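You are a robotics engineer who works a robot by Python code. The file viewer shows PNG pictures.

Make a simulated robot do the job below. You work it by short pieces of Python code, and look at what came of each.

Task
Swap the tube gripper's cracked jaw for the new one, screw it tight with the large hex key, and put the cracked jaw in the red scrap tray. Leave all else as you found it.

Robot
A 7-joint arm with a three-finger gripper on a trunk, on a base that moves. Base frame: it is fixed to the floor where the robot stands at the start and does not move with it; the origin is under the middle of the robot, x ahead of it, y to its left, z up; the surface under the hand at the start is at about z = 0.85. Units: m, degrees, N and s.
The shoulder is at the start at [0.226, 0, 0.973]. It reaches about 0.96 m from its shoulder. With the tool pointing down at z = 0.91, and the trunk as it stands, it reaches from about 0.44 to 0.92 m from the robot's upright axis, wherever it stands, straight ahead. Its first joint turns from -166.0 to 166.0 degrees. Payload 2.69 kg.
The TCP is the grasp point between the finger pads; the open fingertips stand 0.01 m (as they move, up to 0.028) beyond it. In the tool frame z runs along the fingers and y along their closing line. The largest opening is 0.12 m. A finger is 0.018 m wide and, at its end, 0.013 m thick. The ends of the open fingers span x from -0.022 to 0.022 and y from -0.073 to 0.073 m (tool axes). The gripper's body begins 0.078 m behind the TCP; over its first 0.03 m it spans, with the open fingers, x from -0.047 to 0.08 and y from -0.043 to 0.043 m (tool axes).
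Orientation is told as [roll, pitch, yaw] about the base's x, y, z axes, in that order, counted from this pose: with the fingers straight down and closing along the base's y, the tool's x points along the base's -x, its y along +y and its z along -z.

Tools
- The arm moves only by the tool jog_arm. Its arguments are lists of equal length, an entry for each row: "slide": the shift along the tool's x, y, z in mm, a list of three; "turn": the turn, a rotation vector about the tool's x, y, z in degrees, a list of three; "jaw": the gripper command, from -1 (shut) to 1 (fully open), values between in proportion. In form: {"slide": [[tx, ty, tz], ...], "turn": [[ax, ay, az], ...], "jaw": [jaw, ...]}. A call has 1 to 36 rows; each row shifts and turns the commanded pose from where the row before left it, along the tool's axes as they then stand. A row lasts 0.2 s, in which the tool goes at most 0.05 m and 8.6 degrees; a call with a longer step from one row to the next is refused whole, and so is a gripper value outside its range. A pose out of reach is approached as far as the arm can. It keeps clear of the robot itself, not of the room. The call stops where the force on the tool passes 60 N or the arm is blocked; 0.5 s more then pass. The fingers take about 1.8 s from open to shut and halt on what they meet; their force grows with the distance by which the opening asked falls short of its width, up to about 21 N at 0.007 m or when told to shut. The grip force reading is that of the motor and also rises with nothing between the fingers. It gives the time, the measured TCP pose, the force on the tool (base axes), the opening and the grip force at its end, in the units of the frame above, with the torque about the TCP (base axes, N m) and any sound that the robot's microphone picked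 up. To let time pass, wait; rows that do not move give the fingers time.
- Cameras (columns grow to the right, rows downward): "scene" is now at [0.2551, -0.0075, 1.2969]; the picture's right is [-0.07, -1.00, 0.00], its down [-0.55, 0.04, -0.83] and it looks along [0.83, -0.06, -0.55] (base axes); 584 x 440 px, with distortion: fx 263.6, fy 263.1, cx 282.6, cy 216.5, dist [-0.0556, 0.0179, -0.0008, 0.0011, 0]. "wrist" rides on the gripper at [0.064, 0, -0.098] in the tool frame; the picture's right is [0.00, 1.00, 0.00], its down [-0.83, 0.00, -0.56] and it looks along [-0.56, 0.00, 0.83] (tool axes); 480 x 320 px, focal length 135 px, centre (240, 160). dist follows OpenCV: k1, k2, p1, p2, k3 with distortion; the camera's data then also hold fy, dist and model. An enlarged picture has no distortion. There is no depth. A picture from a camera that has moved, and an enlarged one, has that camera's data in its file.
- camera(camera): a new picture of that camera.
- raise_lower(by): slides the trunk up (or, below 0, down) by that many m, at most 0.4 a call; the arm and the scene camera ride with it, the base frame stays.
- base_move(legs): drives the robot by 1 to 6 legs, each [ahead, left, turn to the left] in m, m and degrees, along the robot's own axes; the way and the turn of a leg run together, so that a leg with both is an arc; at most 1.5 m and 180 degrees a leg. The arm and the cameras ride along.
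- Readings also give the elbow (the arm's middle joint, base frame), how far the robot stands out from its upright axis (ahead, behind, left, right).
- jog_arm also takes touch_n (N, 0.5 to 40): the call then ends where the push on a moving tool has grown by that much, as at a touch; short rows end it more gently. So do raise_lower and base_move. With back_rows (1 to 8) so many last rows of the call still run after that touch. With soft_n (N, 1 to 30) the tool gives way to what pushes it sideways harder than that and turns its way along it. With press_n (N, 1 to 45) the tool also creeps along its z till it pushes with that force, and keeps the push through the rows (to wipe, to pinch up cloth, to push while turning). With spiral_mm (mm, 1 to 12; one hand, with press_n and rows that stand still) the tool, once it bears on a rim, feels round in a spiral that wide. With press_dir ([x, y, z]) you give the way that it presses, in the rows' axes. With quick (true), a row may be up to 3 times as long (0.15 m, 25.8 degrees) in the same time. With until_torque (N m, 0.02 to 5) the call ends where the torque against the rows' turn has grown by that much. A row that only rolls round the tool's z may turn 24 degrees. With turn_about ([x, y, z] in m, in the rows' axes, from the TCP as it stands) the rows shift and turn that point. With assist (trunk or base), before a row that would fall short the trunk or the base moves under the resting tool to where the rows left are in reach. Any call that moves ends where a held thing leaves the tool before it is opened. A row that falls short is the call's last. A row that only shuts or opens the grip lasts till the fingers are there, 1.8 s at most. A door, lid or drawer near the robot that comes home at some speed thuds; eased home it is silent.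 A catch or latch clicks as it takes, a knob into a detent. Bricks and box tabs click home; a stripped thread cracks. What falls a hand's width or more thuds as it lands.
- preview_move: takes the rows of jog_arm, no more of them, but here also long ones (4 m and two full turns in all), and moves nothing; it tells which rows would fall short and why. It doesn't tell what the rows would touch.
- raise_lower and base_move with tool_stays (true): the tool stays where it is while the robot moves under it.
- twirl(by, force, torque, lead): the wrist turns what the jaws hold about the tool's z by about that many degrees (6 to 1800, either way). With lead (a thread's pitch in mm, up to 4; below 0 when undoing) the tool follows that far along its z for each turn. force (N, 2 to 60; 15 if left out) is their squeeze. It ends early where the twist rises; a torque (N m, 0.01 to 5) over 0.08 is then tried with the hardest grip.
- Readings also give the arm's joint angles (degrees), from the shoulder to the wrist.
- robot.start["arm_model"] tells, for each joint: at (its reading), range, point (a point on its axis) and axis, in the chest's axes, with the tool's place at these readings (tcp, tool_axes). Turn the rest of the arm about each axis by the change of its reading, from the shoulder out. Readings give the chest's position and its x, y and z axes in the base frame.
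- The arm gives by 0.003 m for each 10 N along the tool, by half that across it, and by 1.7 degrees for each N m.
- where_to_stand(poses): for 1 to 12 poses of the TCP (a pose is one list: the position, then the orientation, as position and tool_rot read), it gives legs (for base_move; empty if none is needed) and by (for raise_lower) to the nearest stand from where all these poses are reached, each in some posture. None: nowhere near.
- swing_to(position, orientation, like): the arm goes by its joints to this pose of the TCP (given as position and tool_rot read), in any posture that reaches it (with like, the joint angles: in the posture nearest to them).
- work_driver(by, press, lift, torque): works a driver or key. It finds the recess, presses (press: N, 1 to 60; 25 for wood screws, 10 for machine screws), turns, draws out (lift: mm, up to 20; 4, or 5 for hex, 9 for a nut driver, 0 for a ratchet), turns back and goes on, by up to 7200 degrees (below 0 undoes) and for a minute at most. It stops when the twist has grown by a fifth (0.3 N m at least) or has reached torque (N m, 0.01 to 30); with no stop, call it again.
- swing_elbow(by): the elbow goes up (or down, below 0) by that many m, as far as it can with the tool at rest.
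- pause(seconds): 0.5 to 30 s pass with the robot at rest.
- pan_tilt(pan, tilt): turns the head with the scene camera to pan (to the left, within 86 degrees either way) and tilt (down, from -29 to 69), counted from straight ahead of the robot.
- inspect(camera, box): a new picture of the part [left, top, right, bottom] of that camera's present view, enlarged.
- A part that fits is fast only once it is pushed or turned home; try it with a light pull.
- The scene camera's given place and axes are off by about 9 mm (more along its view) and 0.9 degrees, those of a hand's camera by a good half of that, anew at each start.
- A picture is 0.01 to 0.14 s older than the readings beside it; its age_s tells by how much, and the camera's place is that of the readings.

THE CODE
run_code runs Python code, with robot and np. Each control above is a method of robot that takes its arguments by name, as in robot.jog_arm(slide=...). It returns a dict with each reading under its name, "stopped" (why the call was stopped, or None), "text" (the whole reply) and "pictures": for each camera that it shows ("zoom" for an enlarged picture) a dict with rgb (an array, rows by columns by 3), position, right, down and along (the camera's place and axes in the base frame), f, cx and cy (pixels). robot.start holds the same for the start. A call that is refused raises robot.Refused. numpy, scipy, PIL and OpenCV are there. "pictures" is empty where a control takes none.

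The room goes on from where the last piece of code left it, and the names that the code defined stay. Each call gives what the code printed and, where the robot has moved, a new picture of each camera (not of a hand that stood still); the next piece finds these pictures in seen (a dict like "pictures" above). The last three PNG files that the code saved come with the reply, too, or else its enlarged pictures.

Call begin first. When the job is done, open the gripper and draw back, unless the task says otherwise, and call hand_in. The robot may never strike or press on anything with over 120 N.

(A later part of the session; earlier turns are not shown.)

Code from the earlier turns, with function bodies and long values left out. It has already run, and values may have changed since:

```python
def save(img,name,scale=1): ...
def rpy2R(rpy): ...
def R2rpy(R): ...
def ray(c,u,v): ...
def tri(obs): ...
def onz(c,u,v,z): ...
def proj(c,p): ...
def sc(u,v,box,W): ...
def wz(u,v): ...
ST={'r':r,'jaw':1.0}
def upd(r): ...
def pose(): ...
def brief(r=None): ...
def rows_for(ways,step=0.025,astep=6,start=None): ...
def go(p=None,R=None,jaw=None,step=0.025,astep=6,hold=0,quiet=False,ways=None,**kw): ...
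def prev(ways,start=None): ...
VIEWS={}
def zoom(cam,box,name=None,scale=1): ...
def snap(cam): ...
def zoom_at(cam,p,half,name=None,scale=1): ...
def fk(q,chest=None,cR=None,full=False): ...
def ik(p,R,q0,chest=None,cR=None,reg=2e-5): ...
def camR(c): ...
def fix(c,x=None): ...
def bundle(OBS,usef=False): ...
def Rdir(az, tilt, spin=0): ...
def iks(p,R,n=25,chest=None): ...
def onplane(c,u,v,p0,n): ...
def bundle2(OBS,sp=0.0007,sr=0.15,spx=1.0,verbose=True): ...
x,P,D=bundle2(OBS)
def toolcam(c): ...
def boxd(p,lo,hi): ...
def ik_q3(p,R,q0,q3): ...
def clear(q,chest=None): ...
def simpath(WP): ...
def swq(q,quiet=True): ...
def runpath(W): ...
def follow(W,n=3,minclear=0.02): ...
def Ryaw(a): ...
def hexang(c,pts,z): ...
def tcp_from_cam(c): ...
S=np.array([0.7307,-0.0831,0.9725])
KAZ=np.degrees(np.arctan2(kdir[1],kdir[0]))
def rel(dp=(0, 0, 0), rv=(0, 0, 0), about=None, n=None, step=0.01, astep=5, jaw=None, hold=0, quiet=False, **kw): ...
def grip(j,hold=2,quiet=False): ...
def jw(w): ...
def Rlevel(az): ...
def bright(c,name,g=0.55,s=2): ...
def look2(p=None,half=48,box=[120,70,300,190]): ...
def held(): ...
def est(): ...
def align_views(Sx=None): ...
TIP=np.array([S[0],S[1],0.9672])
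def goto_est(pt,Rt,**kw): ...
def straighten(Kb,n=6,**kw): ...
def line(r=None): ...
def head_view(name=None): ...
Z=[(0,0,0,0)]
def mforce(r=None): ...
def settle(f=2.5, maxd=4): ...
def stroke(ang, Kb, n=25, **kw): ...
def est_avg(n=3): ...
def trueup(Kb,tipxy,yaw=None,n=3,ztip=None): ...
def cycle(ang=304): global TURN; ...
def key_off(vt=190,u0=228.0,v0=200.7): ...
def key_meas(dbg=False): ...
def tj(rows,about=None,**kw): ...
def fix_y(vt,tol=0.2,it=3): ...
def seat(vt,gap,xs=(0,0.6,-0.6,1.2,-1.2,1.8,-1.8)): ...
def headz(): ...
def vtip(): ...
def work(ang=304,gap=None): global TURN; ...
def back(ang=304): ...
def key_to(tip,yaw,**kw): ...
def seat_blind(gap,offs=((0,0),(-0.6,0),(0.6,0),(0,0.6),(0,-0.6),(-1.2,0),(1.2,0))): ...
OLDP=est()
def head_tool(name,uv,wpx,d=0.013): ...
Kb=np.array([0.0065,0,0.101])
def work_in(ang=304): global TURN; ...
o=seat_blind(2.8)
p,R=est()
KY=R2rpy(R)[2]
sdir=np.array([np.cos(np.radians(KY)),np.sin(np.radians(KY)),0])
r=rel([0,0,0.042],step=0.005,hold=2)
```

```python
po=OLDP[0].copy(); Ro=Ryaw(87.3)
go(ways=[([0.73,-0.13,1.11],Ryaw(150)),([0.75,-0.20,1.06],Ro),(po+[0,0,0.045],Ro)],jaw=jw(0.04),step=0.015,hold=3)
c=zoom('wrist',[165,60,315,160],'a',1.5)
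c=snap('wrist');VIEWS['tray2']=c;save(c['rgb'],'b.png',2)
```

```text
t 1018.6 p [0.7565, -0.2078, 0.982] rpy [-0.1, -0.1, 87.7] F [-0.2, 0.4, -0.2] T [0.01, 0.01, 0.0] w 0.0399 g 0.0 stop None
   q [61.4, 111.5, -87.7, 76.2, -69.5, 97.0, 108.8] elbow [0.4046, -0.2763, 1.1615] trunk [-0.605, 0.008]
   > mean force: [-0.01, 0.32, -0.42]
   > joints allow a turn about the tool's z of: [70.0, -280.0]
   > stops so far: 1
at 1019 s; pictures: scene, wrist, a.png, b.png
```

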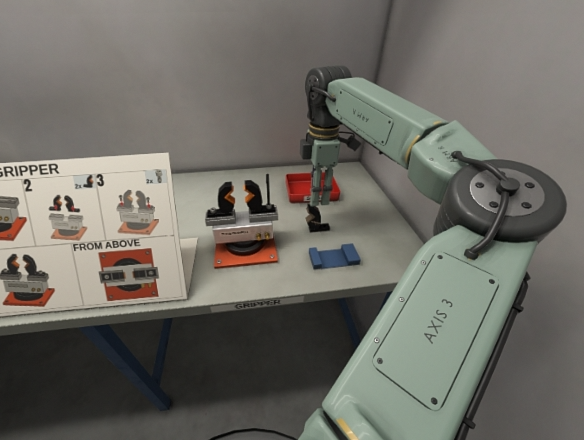

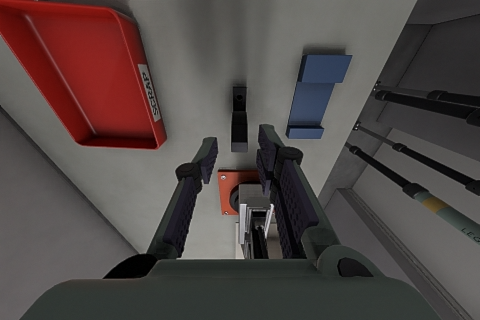

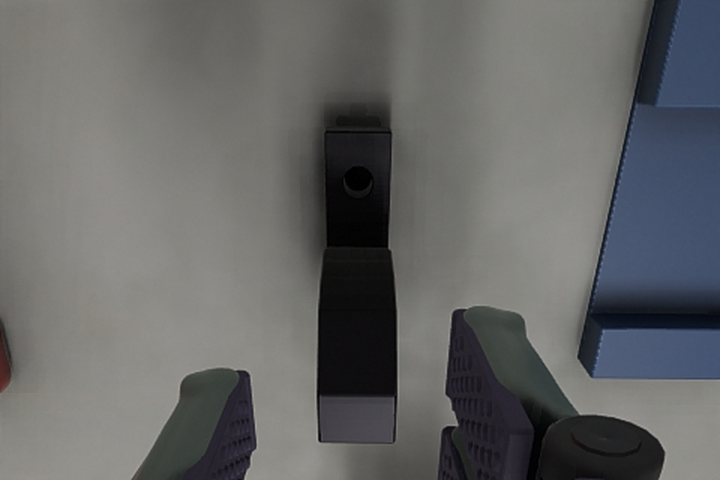

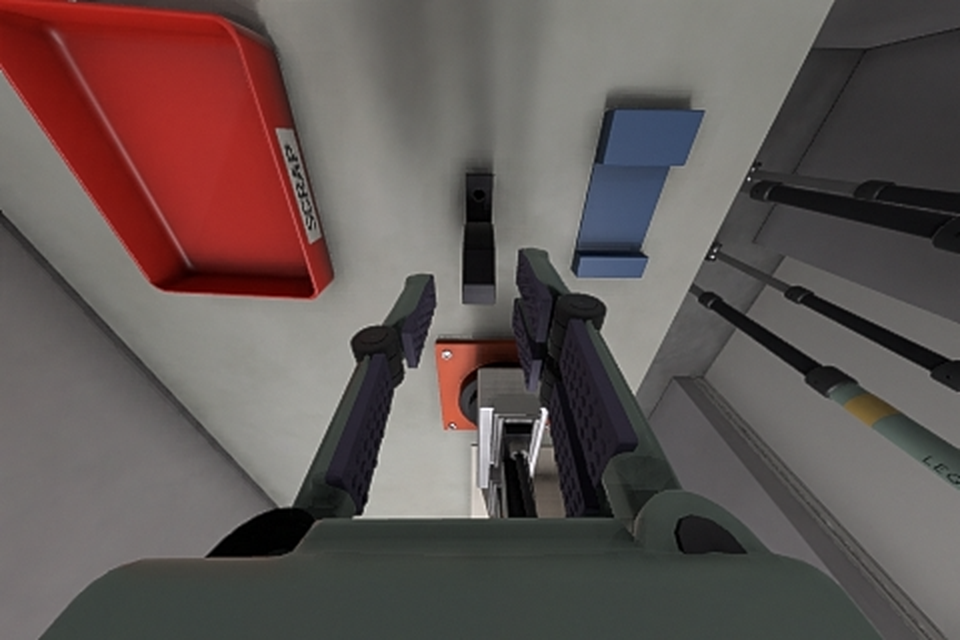

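```python
c=fix(VIEWS['tray2'])
print(onz(c,333/2,275/2,0.85),onz(c,272/2,40/2,0.85))
for zz in (0.88,0.885): 
    q=[onz(c,u/2,v/2,zz) for u,v in ((320,300),(157,292),(230,12))];print(q,(q[1]+q[2])/2)
TC=(q[1]+q[2])/2
p,R=est()
rel([-0.0024,0,0.9355-p[2]],step=0.005,touch_n=4,jaw=jw(0.033),hold=3,quiet=True)
grip(-1,4,quiet=True);line()
r=rel([0,0,0.07],step=0.007,hold=2,quiet=True);line()
if held():
    r=upd(robot.base_move(legs=[[0.10,0,0]],touch_n=20));brief();print(r['robot x, y, heading'])
    pt=np.array([TC[0]-0.003,TC[1]+0.01,1.0]); prev([(pt,Ryaw(85)),(pt+[0,0,-0.065],Ryaw(85))])
```

```text
[ 0.8892 -0.1742  0.85  ] [ 0.8738 -0.3263  0.85  ]
[array([ 0.8898, -0.1651,  0.88  ]), array([ 1.0212, -0.1772,  0.88  ]), array([ 0.8739, -0.3299,  0.88  ])] [ 0.9476 -0.2536  0.88  ]
[array([ 0.8863, -0.1679,  0.885 ]), array([ 1.0144, -0.1797,  0.885 ]), array([ 0.8709, -0.3286,  0.885 ])] [ 0.9426 -0.2541  0.885 ]
yaw 87.7 z 0.9349 Tz -0.04 T [0.0, 0.02] [0.27, 0.16, 0.18] w 0.0199 g 21.3  []
yaw 87.7 z 1.0038 Tz -0.02 T [-0.01, 0.02] [0.02, -0.14, -4.01] w 0.0199 g 21.0  []
t 1027.9 p [0.8543, -0.2077, 1.0049] rpy [-0.1, -0.1, 87.7] F [0.3, -0.2, -3.8] T [0.03, -0.01, 0.03] w 0.0199 g 20.9 stop None
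   q [61.2, 112.2, -85.6, 74.8, -69.4, 99.5, 108.6] elbow [0.505, -0.2758, 1.1659] trunk [-0.605, 0.008]
   > stops so far: 1
[0.086, 0.0047, 0.0]
every row is in reach
at 1028 s; pictures: scene, wrist
```

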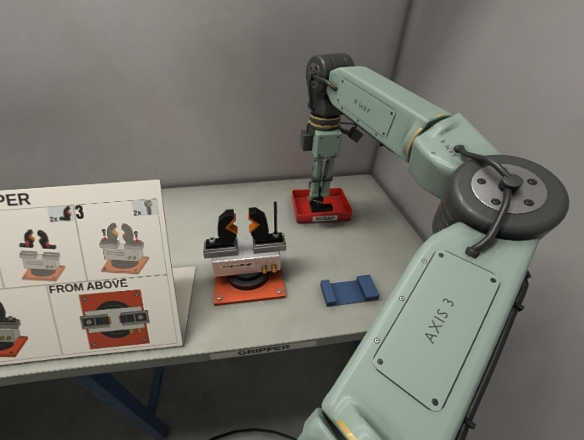

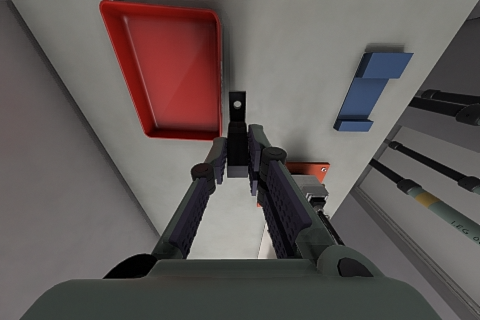

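```python
go(ways=[(pt,Ryaw(85)),(pt+[0,0,-0.05],Ryaw(85))],step=0.01,hold=2)
r=rel([0,0,-0.02],step=0.001,touch_n=4)
r=rel([0,0,-0.001],hold=4,quiet=True);line()
if mforce()[2]>-2.5 and r['position'][2]<0.945:
    grip(jw(0.045),3,quiet=True)
    rel([0,0,0.07],step=0.008,quiet=True)
    go([0.83,-0.22,1.04],Ryaw(88),step=0.015)
c=zoom_at('scene',TC,40,'a',1.5)
```

```text
t 1031.7 p [0.9401, -0.2449, 0.9512] rpy [0.0, -0.1, 84.8] F [-0.4, 0.0, -3.9] T [-0.01, -0.02, -0.01] w 0.0199 g 20.8 stop None
   q [45.3, 105.9, -93.5, 46.8, -76.0, 98.2, 97.1] elbow [0.5821, -0.2252, 1.1243] trunk [-0.605, 0.008]
   > mean force: [-0.04, 0.01, -4.53]
   > joints allow a turn about the tool's z of: [70.0, -270.0]
   > stops so far: 1
t 1035.0 p [0.9394, -0.245, 0.9395] rpy [0.0, -0.1, 84.8] F [0.7, -0.3, -1.4] T [0.0, 0.02, 0.0] w 0.0199 g 20.7 stop stopped in row 14: the force on the tool changed by as much as was asked; the commanded pose now lies on the row's line, as far along as the tool got
   q [45.9, 105.1, -93.8, 48.1, -76.2, 97.3, 97.7] elbow [0.5827, -0.2261, 1.1195] trunk [-0.606, 0.008]
   > joints allow a turn about the tool's z of: [70.0, -270.0]
   > stops so far: 1
   > stopped in row 14: the force on the tool changed by as much as was asked; the commanded pose now lies on the row's line, as far along as the tool got
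yaw 84.8 z 0.9395 Tz 0.0 T [0.04, 0.03] [0.05, 1.39, -0.11] w 0.0199 g 21.0  []
t 1042.3 p [0.8313, -0.2204, 1.038] rpy [0.0, 0.4, 88.1] F [1.0, -0.2, -0.1] T [0.06, 0.04, 0.02] w 0.0445 g 0.1 stop None
   q [64.5, 115.2, -83.4, 75.7, -67.0, 101.9, 106.8] elbow [0.489, -0.2773, 1.1869] trunk [-0.605, 0.008]
   > joints allow a turn about the tool's z of: [70.0, -280.0]
   > stops so far: 1
at 1042 s; pictures: scene, wrist, a.png
```

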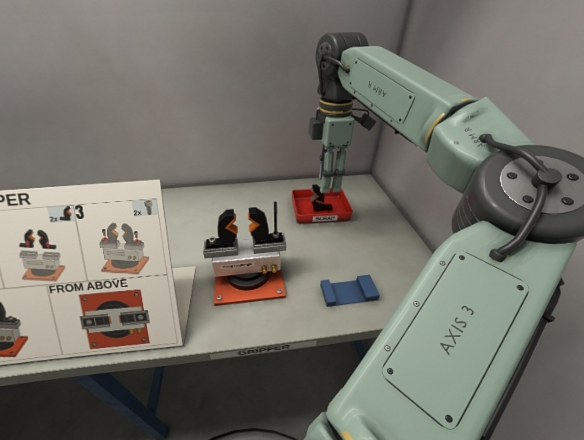

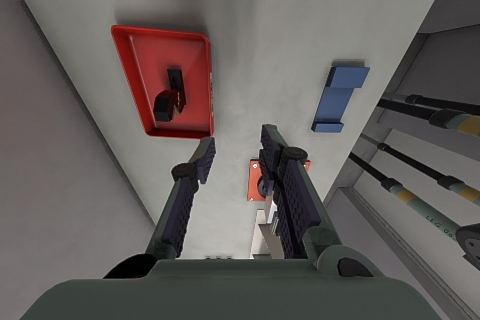

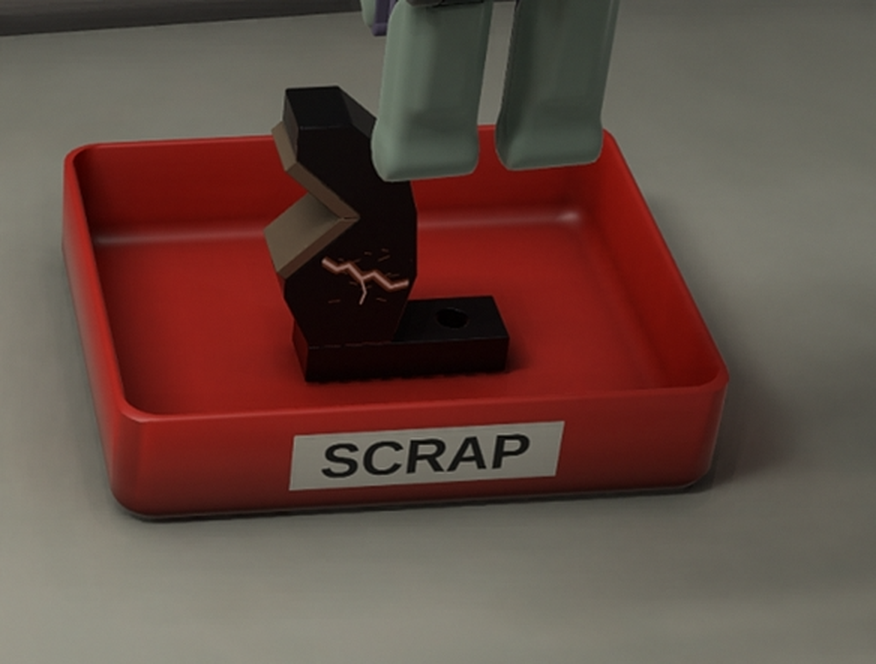

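```python
r=upd(robot.base_move(legs=[[-0.10,0,0]]));print(r['robot x, y, heading'],r['stopped'])
SA=170.5; sdir=np.array([np.cos(np.radians(SA)),np.sin(np.radians(SA)),0]); ln=np.radians(3.2)
dk=-(np.array([0,0,1.])*np.cos(ln)+sdir*np.sin(ln)); yk=sdir*np.cos(ln)-np.array([0,0,1.])*np.sin(ln)
Kd=np.array([np.cos(np.radians(8)),0,np.sin(np.radians(8))]); Kt=np.array([0.0465,0,0.0215])
A=np.array([dk,yk,np.cross(dk,yk)]).T; B=np.array([Kd,[0,1,0],np.cross(Kd,[0,1,0])]).T
Rl2=A@B.T; print(Rl2, Rl2@Kd)
pl=TIP-Rl2@Kt; zh=Rl2[:,2].copy(); zh[2]=0; zh/=np.linalg.norm(zh)
ways=[([0.72,-0.19,1.05],Rdir(-95,-40)),(pl-zh*0.06+[0,0,0.01],Rl2),(pl-zh*0.025,Rl2)]
r=prev(ways)
if 'every row' in r['text']:
    go(ways=ways[:2],jaw=jw(0.026),step=0.012,astep=4,quiet=True);print(ST['r']['elbow'],clear(np.array(ST['r']['joint angles'])))
    goto_est(pl-zh*0.025,Rl2,step=0.005,hold=3,touch_n=3)
    c=zoom('wrist',[150,80,330,200],'a',2)
    c=zoom_at('scene',S+[0,-0.01,0.05],48,'b',1.5)
```

```text
[-0.0089, -0.0003, 0.2] None
[[ 0.0315 -0.9847  0.1711]
 [-0.1464  0.1648  0.9754]
 [-0.9887 -0.0558 -0.139 ]] [ 0.0551 -0.0092 -0.9984]
every row is in reach
[0.3335, -0.3337, 0.953] {'table': 0.112, 'card': 0.228, 'grip': 0.008, 'wall': 0.028}
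t 1051.1 p [0.7202, -0.1215, 1.0149] rpy [-22.3, -81.6, 102.6] F [0.5, 0.6, 0.2] T [0.04, -0.01, 0.03] w 0.0259 g 0.0 stop None
   q [75.3, 74.0, -68.3, 83.9, -30.6, 81.4, 107.4] elbow [0.332, -0.3307, 0.9421] trunk [-0.606, 0.008]
   > mean force: [-0.01, -0.14, -0.1]
   > joints allow a turn about the tool's z of: [110.0, -300.0]
   > stops so far: 1
at 1051 s; pictures: scene, wrist, a.png, b.png
```

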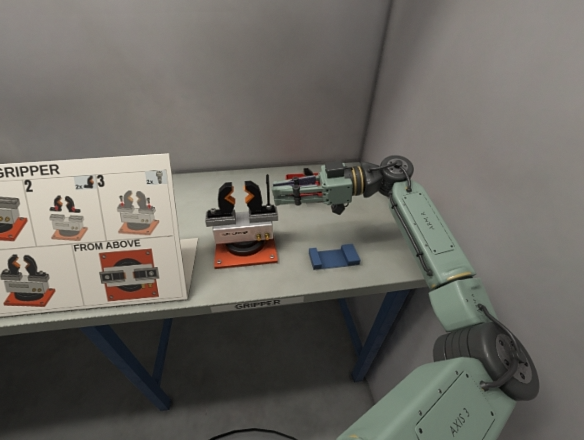

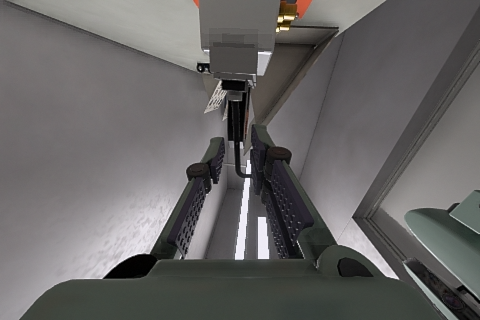

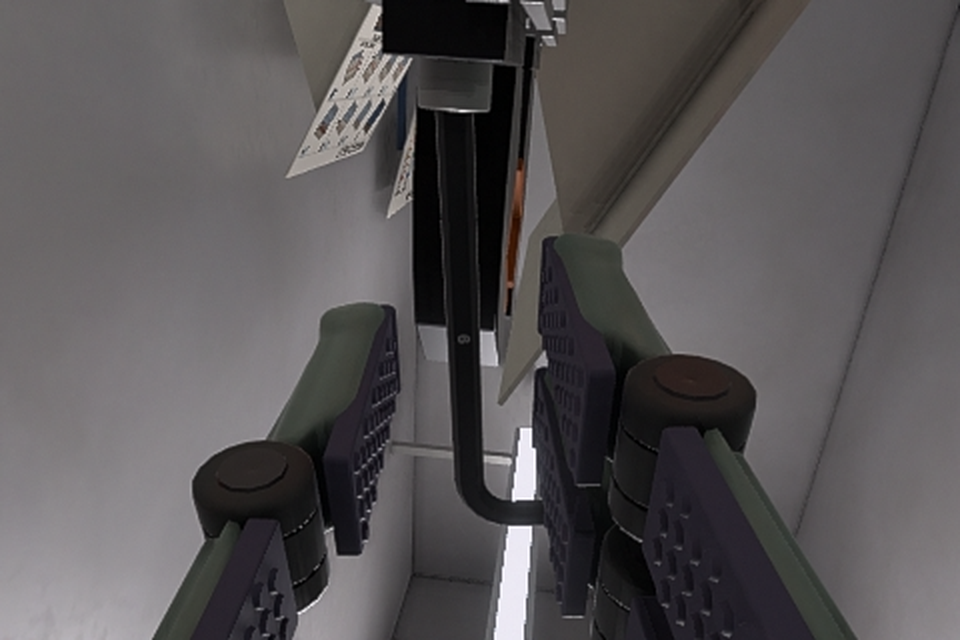

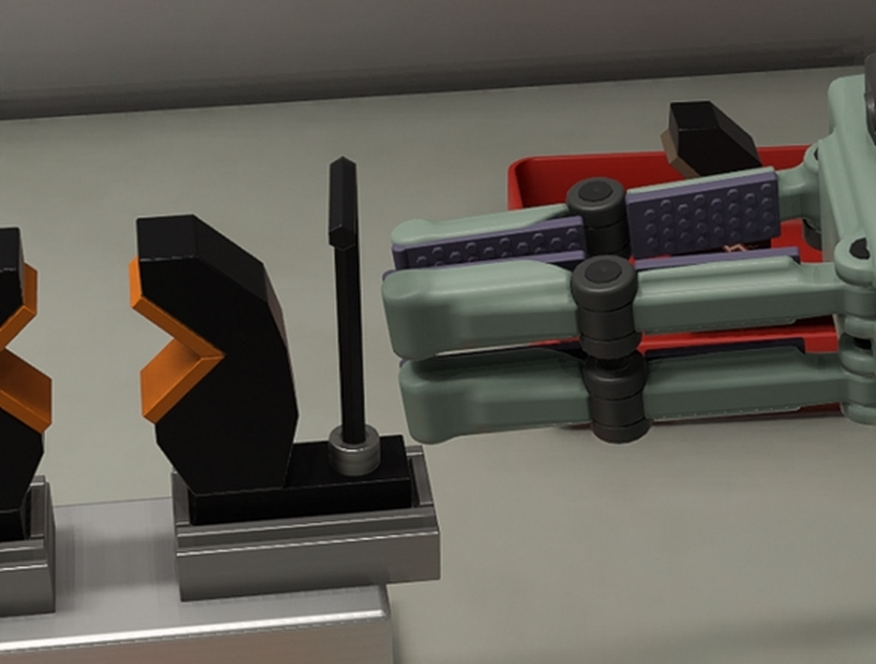

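```python
c=toolcam(VIEWS['a']); nrm=np.cross(Kd,[0,1,0]); p0=Kt+np.array([0,0,0.025])
a=onplane(c,455/2,114/2,p0,nrm);b=onplane(c,468.5/2,470/2,p0,nrm);m=onplane(c,464/2,339/2,p0,nrm);print(a*1000,m*1000,b*1000)
ang=np.degrees(np.arctan2((a-b)[1],(a-b)@Kd));ymid=a[1]+(b[1]-a[1])*a[0]/(a[0]-b[0]);print(ang,ymid*1000)
p,R=pose()
rel(R@np.array([0,ymid,0]),R@nrm*ang,about=[0,0,0.04],n=3,hold=2,quiet=True)
r=rel(zh*0.025,step=0.003,touch_n=3,hold=3,jaw=jw(0.018))
c=zoom('wrist',[165,85,315,185],'a',2)
c=zoom_at('scene',S+[0,-0.01,0.05],48,'b',1.5)
c=toolcam(VIEWS['a']);print([proj(c,Kt-Kd*t)*2 for t in (0.0055,0.0475,0.07)])
```

```text
[38.5564 -2.0027 45.3836] [-4.2905 -0.4283 39.3619] [-35.5467   0.5507  34.9691]
-1.954321789953201 -0.6741211748884544
t 1054.8 p [0.7244, -0.0954, 1.0159] rpy [-32.5, -80.7, 112.8] F [0.3, -0.8, 0.0] T [0.0, 0.04, 0.03] w 0.0178 g 0.1 stop None
   q [74.6, 73.5, -68.5, 87.0, -31.8, 77.8, 107.0] elbow [0.3405, -0.3287, 0.939] trunk [-0.606, 0.008]
   > mean force: [-0.23, -0.04, 0.15]
   > joints allow a turn about the tool's z of: [110.0, -300.0]
   > stops so far: 1
[array([461.2216, 123.6556]), array([461.6193, 428.5697]), array([461.7883, 558.1059])]
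at 1055 s; pictures: scene, wrist, a.png, b.png
```

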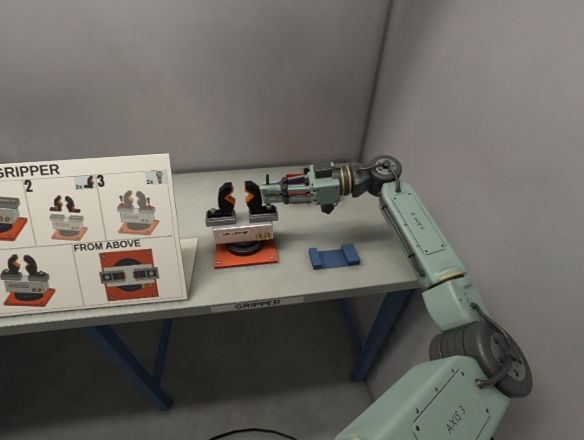

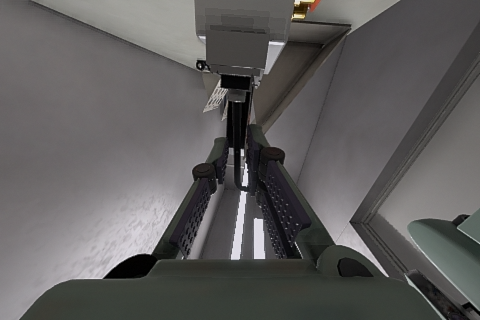

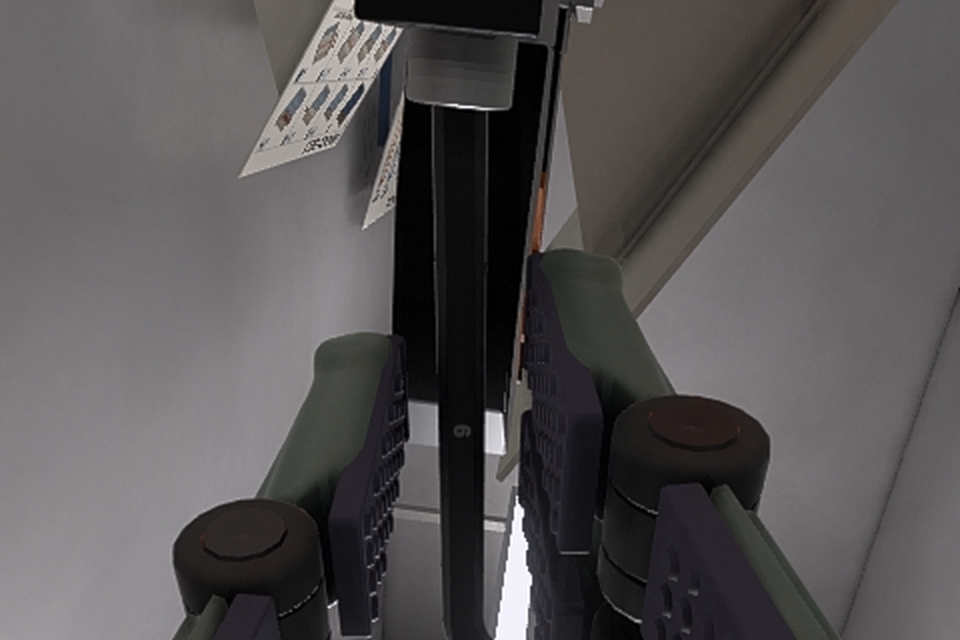

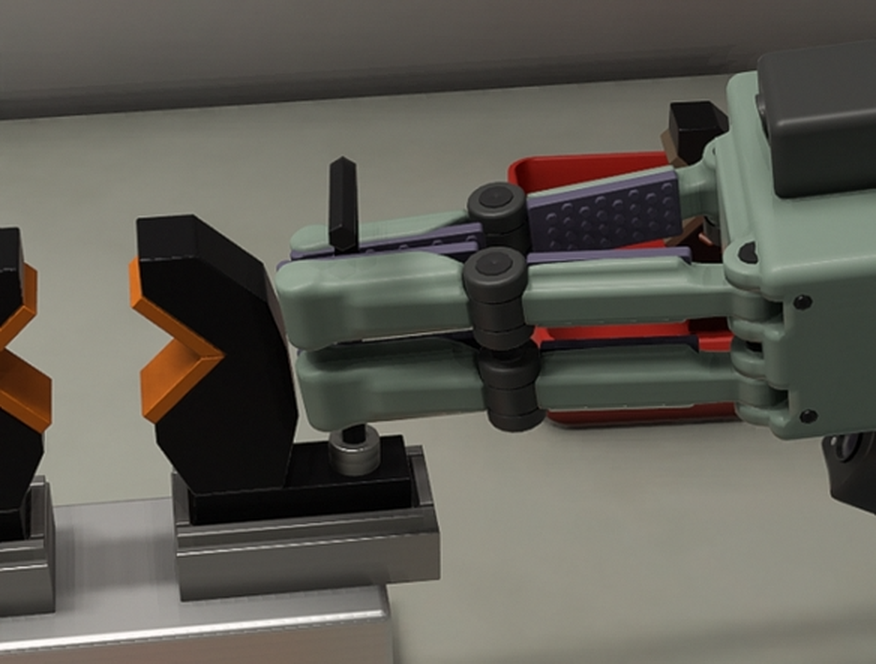

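```python
grip(jw(0.0035),4,quiet=True);line()
p,R=est(); d=R@Kd; rv=np.degrees(np.cross(d,[0,0,-1.]));print(rv)
Ktip=np.array([0.048,0,0.0215])
rel([0,0,0],rv,about=Ktip,n=8,hold=3,quiet=True);line()
r=rel([0,0,0.014],step=0.001,touch_n=5,hold=2,quiet=True);line()
if not r['stopped']:
    r=rel(-zh*0.045+[0,0,0.005],step=0.005,hold=2)
c=zoom('wrist',[180,75,300,155],'k8',2)
c=zoom_at('scene',S+[0,-0.02,0.05],52,'b',1.5)
```

```text
yaw 113.7 z 1.0159 Tz -0.02 T [0.04, -0.02] [1.24, -0.04, 0.33] w 0.007 g 17.7  []
[0.6029 5.1115 0.    ]
yaw 80.8 z 1.0162 Tz 0.01 T [-0.01, -0.03] [0.09, 0.18, 0.25] w 0.007 g 17.6  []
yaw 80.7 z 1.0304 Tz -0.04 T [0.01, 0.02] [0.09, -0.05, -0.61] w 0.007 g 18.7  []
t 1064.2 p [0.7207, -0.1399, 1.0353] rpy [-0.3, -82.1, 80.8] F [0.5, -0.5, 0.3] T [-0.02, 0.01, 0.01] w 0.007 g 18.5 stop None
   q [74.8, 76.9, -67.5, 79.9, -28.2, 84.2, 110.2] elbow [0.3404, -0.3328, 0.9593] trunk [-0.606, 0.008]
   > mean force: [-0.22, -0.63, -0.48]
   > joints allow a turn about the tool's z of: [110.0, -300.0]
   > stops so far: 1
at 1064 s; pictures: scene, wrist, k8.png, b.png
```

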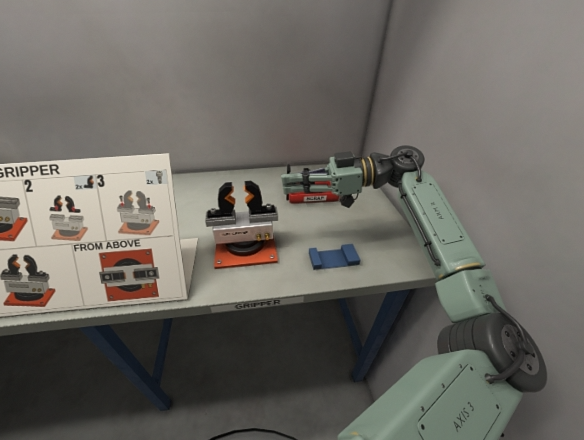

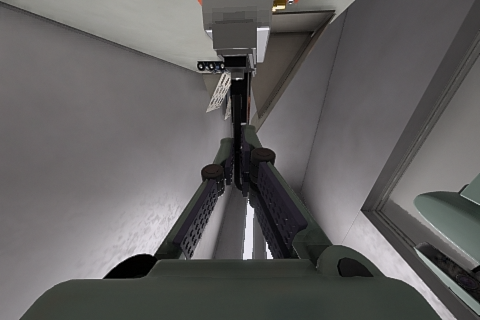

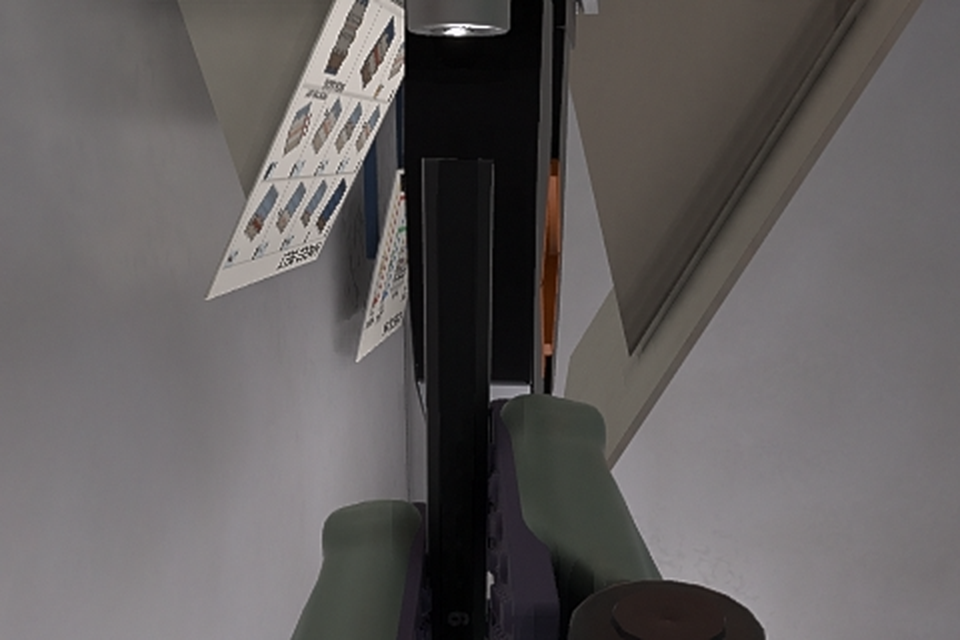

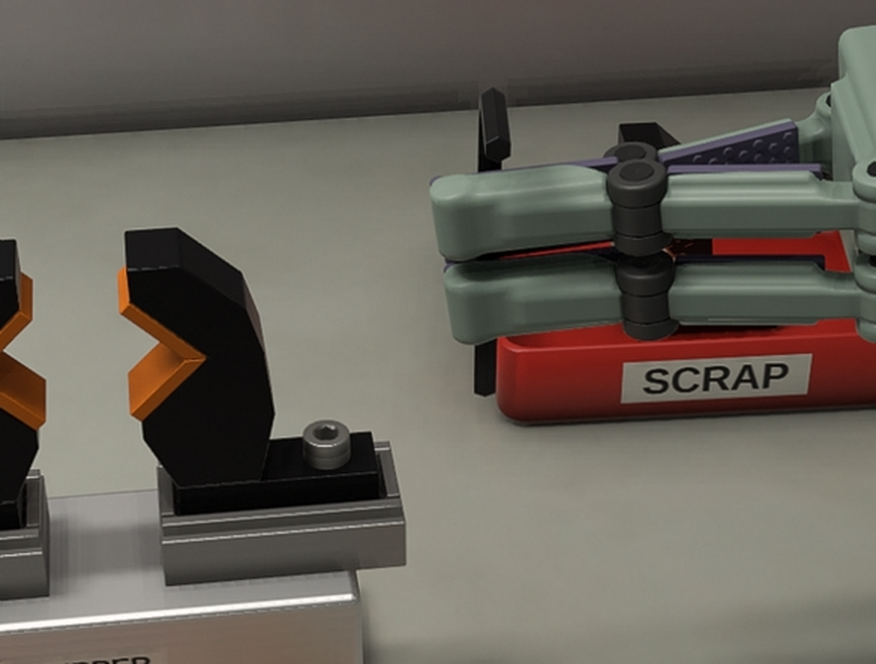

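```python
Kt=np.array([0.0483,0,0.0218])
Rk=Rdir(KAZ,8); KT0=np.array([0.6315,-0.1768,0.8705]); pk=KT0-Rk@Kt
ways=[([0.725,-0.19,1.02],Rdir(-95,-45)),([0.74,-0.25,0.95],Rdir(-92,8)),([0.74,-0.25,0.93],Rdir(-2,8)),([0.74,-0.25,0.93],Rdir(KAZ,8)),([0.70,-0.23,0.92],Rk),(pk+[0,0,0.03],Rk)]
r=prev(ways)
if 'every row' in r['text']:
  for w in ways:
    r=go(*w,step=0.007,astep=2.5,quiet=True); print(r['joint angles'],r['gripper_width'])
    if r['stopped'] or not held(): break
  tj(Z*3);brief()
c=zoom('wrist',[165,70,315,170],'a',2)
c=zoom_at('scene',KT0+[0,-0.045,0.02],48,'b',1.5)
```

```text
every row is in reach
[70.4, 96.4, -73.9, 70.0, -43.8, 98.2, 106.2] 0.007
[64.9, 111.3, -91.0, 81.7, -76.5, 94.8, 108.7] 0.007
[71.8, 103.0, -83.2, 87.5, -79.7, 89.7, 19.1] 0.007
[66.7, 97.8, -78.9, 76.2, -77.1, 100.7, -75.6] 0.007
[72.9, 96.4, -78.1, 88.7, -76.2, 99.2, -69.5] 0.007
[83.9, 95.0, -76.1, 103.3, -74.5, 98.8, -65.4] 0.007
t 1093.0 p [0.6291, -0.228, 0.9146] rpy [0.0, 7.8, -92.6] F [-0.4, 0.6, -0.6] T [-0.03, -0.04, -0.02] w 0.007 g 18.7 stop None
   q [83.9, 95.1, -76.2, 103.2, -74.5, 98.9, -65.4] elbow [0.2873, -0.3506, 1.0672] trunk [-0.606, 0.008]
   > mean force: [-0.17, 0.19, -0.12]
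   > joints allow a turn about the tool's z of: [170.0, -110.0]
   > stops so far: 1
at 1093 s; pictures: scene, wrist, a.png, b.png
```

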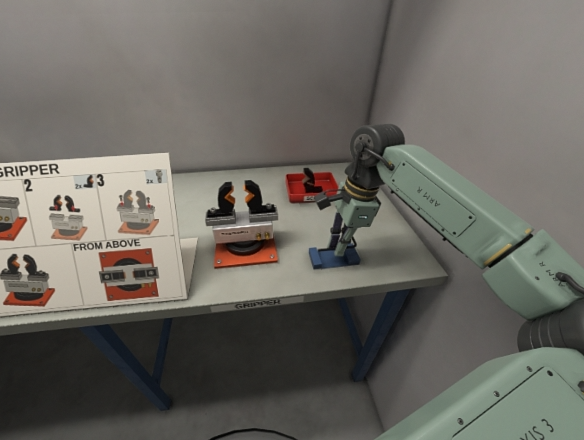

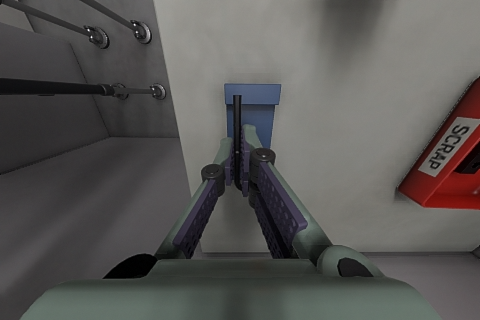

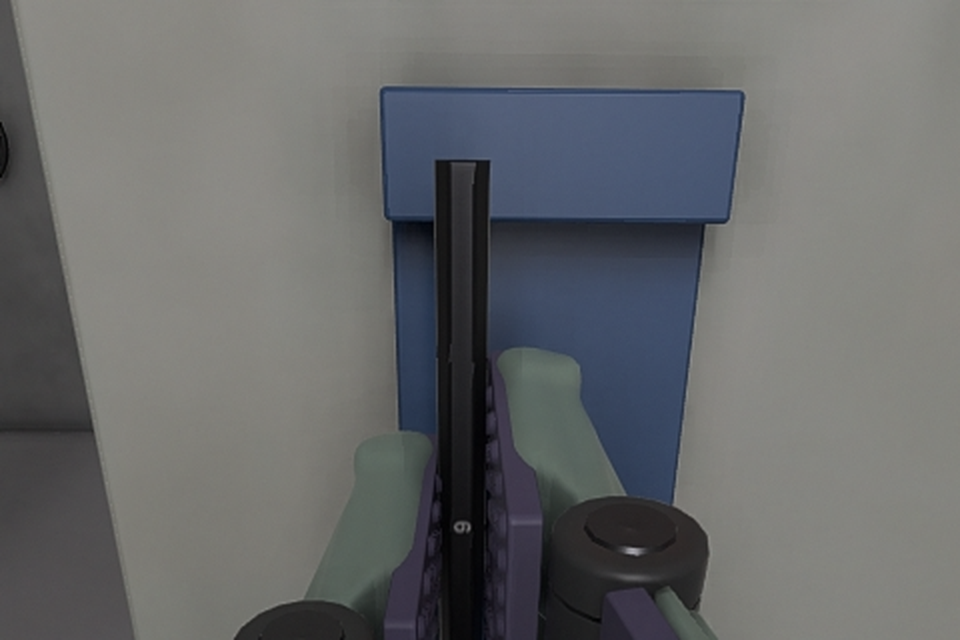

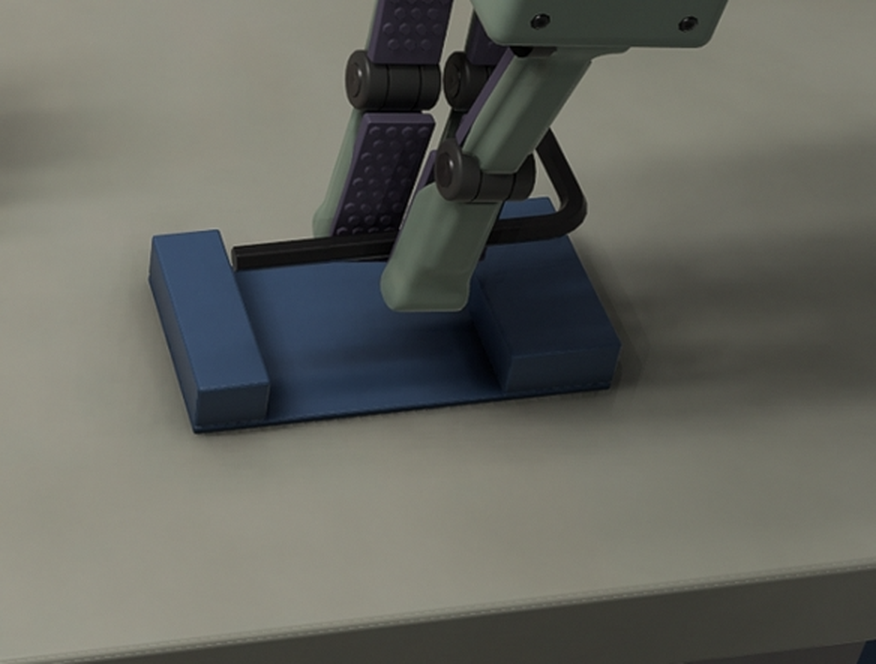

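```python
c=toolcam(VIEWS['a']);p,R=est();n=R.T@np.array([0,0,1.]);p0=R.T@np.array([0,0,0.868-p[2]])
B2=p+R@onplane(c,385/2,220/2,p0,n); tip=p+R@Kt; print('tip-B2',(tip-B2)*1000,'was',(P['ktip']-P['B2'])*1000)
d=(P['ktip']-P['B2'])-(tip-B2); d[2]=0
rel(d+[0,0,-0.022],step=0.003,touch_n=3,quiet=True);line()
if not ST['r']['stopped']: r=rel([0,0,-0.011],step=0.0006,touch_n=2.5)
r=rel([0,0,-0.0005],hold=3,quiet=True);line()
c=zoom_at('scene',KT0+[0,-0.045,0.01],48,'b',1.5)
```

```text
tip-B2 [13.1497  9.1635 32.3186] was [13.4132 10.644   4.4943]
yaw -92.7 z 0.8933 Tz 0.02 T [0.0, 0.0] [-0.1, -0.5, -1.4] w 0.007 g 18.3  []
t 1098.8 p [0.6298, -0.2278, 0.8856] rpy [0.0, 7.8, -92.6] F [-0.3, 0.1, 0.1] T [0.03, -0.04, 0.0] w 0.007 g 17.8 stop stopped in row 17: the force on the tool changed by as much as was asked; the commanded pose now lies on the row's line, as far along as the tool got
   q [84.3, 92.9, -78.8, 104.6, -77.1, 96.8, -65.4] elbow [0.2826, -0.3549, 1.0526] trunk [-0.604, 0.009]
   > joints allow a turn about the tool's z of: [200.0, -100.0]
   > stops so far: 1
   > stopped in row 17: the force on the tool changed by as much as was asked; the commanded pose now lies on the row's line, as far along as the tool got
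yaw -92.6 z 0.8857 Tz 0.04 T [0.02, 0.0] [-0.05, 0.42, 0.11] w 0.007 g 18.2  []
at 1100 s; pictures: scene, wrist, b.png
```

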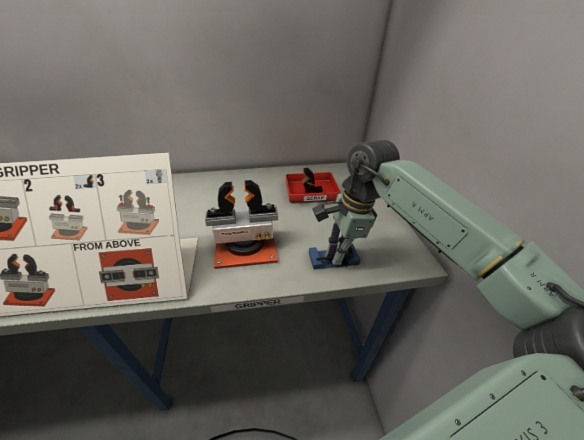

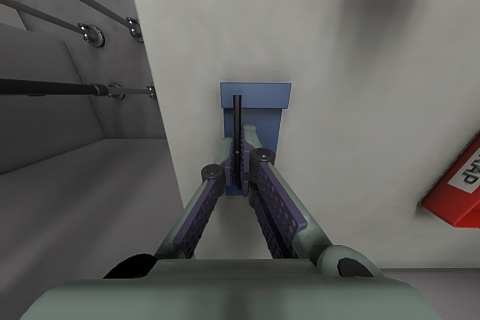

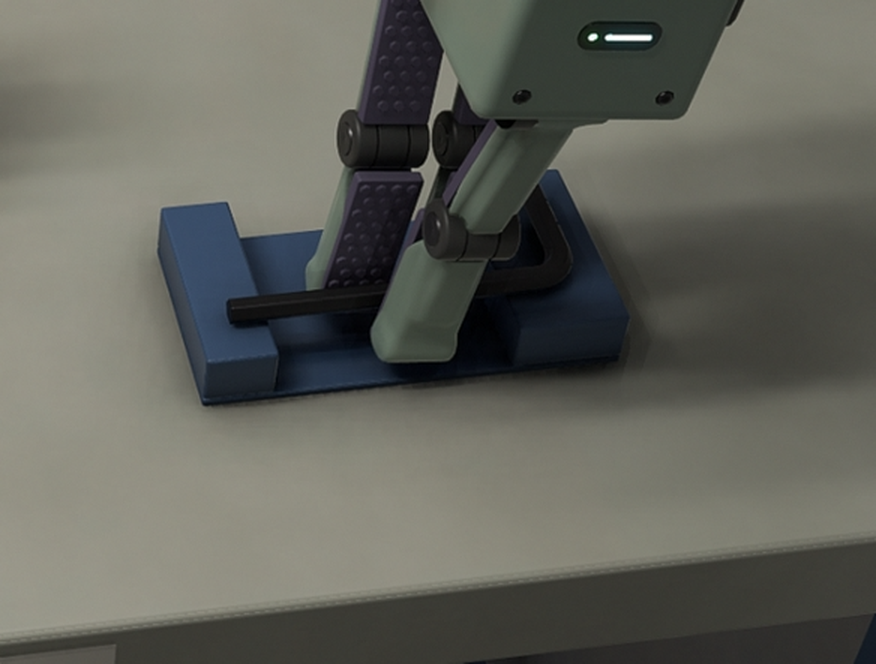

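```python
grip(jw(0.011),3,quiet=True);grip(jw(0.022),3,quiet=True)
rel([0,0,0.06],step=0.005,quiet=True)
go(ways=[([0.64,-0.21,1.05],Ryaw(-90)),([0.66,-0.10,1.10],Ryaw(-40)),([0.67,-0.02,1.10],Ryaw(0))],jaw=1,step=0.015,hold=4)
c=zoom_at('wrist',[0.733,-0.02,0.99],70,'a',2)
go([0.56,-0.10,1.12],Ryaw(-20),step=0.02,hold=3)
r=upd(robot.pan_tilt(pan=-6,tilt=38))
c=zoom_at('scene',[0.73,-0.02,0.96],55,'b',1.5)
c=zoom_at('scene',[0.74,-0.27,0.87],75,'c',1.5)
```

```text
t 1110.0 p [0.6694, -0.0214, 1.1008] rpy [0.1, -0.3, -0.1] F [0.3, -0.5, -0.4] T [0.03, -0.01, -0.01] w 0.1202 g 0.1 stop None
   q [54.1, 112.3, -63.2, 92.7, -64.5, 113.1, -130.6] elbow [0.4323, -0.2474, 1.177] trunk [-0.604, 0.009]
   > mean force: [-0.05, -0.01, 0.07]
   > joints allow a turn about the tool's z of: [310.0, -40.0]
   > stops so far: 1
t 1112.1 p [0.5584, -0.0997, 1.1195] rpy [0.0, -0.1, -20.0] F [0.5, 0.1, 0.8] T [-0.06, -0.02, 0.0] w 0.1202 g 0.1 stop None
   q [77.3, 113.6, -53.7, 106.8, -53.9, 113.8, -115.0] elbow [0.3121, -0.3067, 1.1921] trunk [-0.604, 0.009]
   > mean force: [-0.3, -0.31, -0.13]
   > joints allow a turn about the tool's z of: [0.0, -50.0]
   > stops so far: 1
at 1113 s; pictures: scene, wrist, a.png, b.png, c.png
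```

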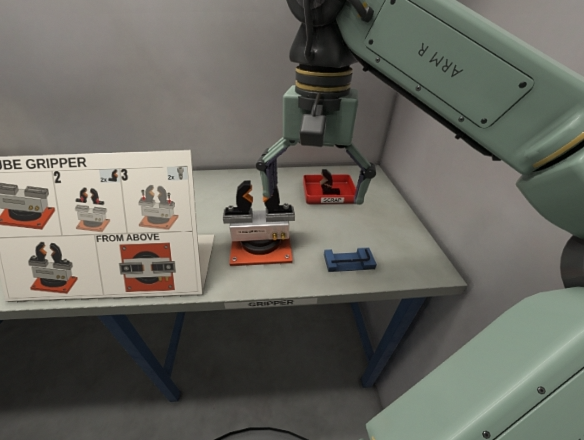

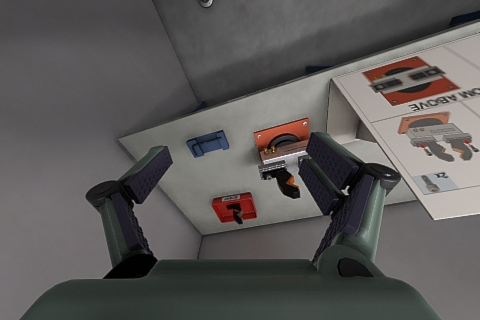

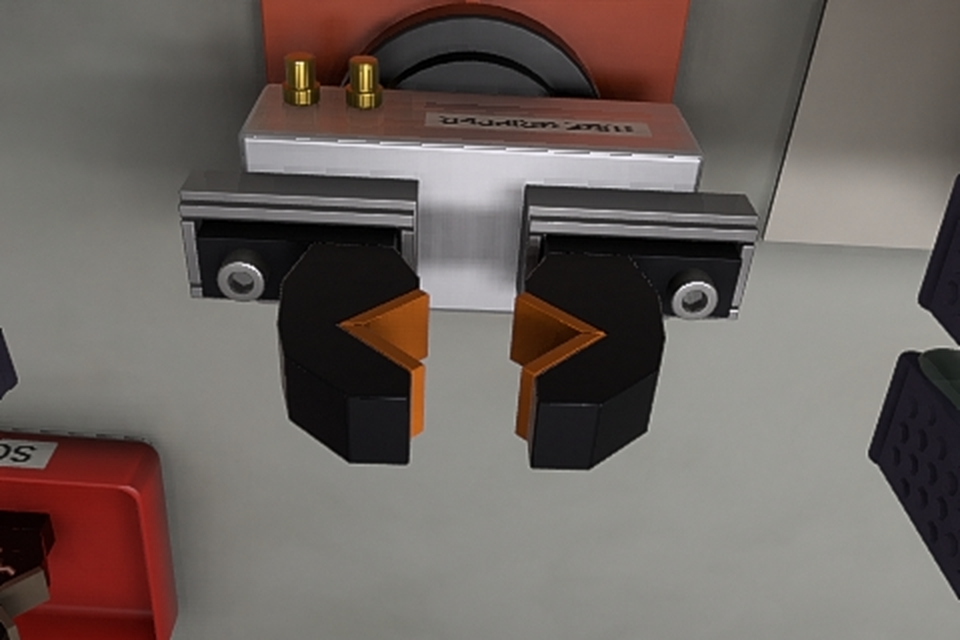

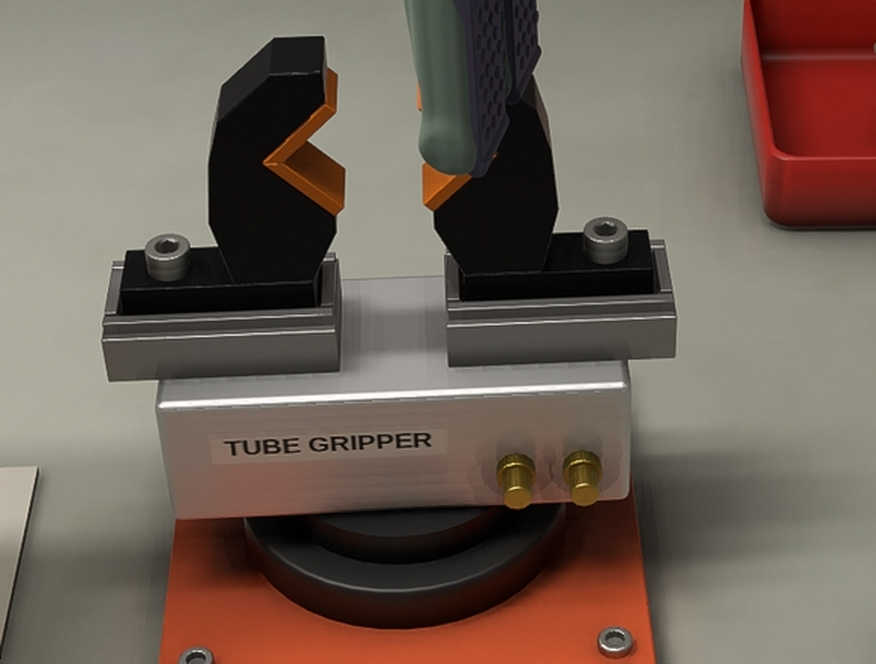

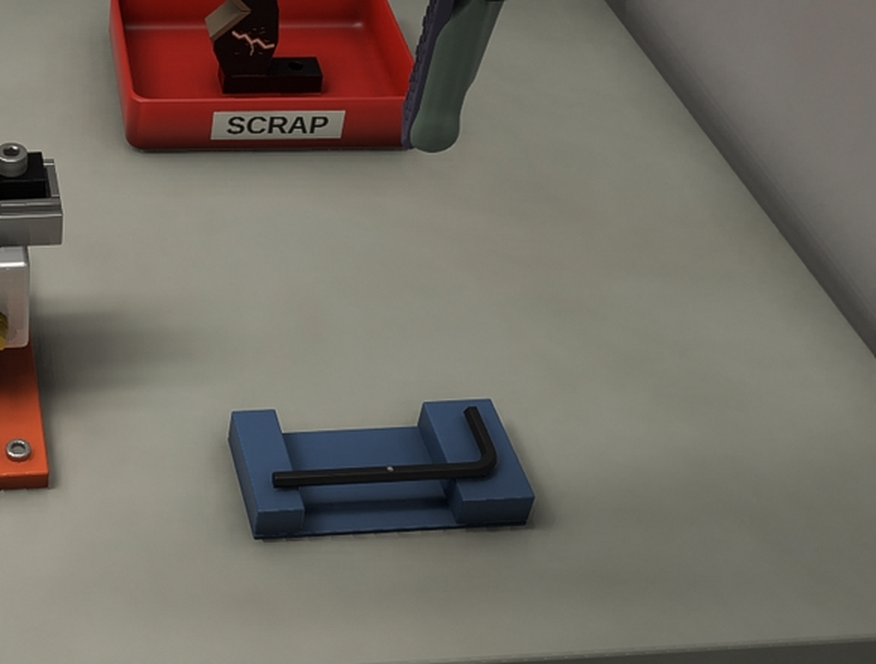

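Request:
hand_in()

```text
Handed in.
```

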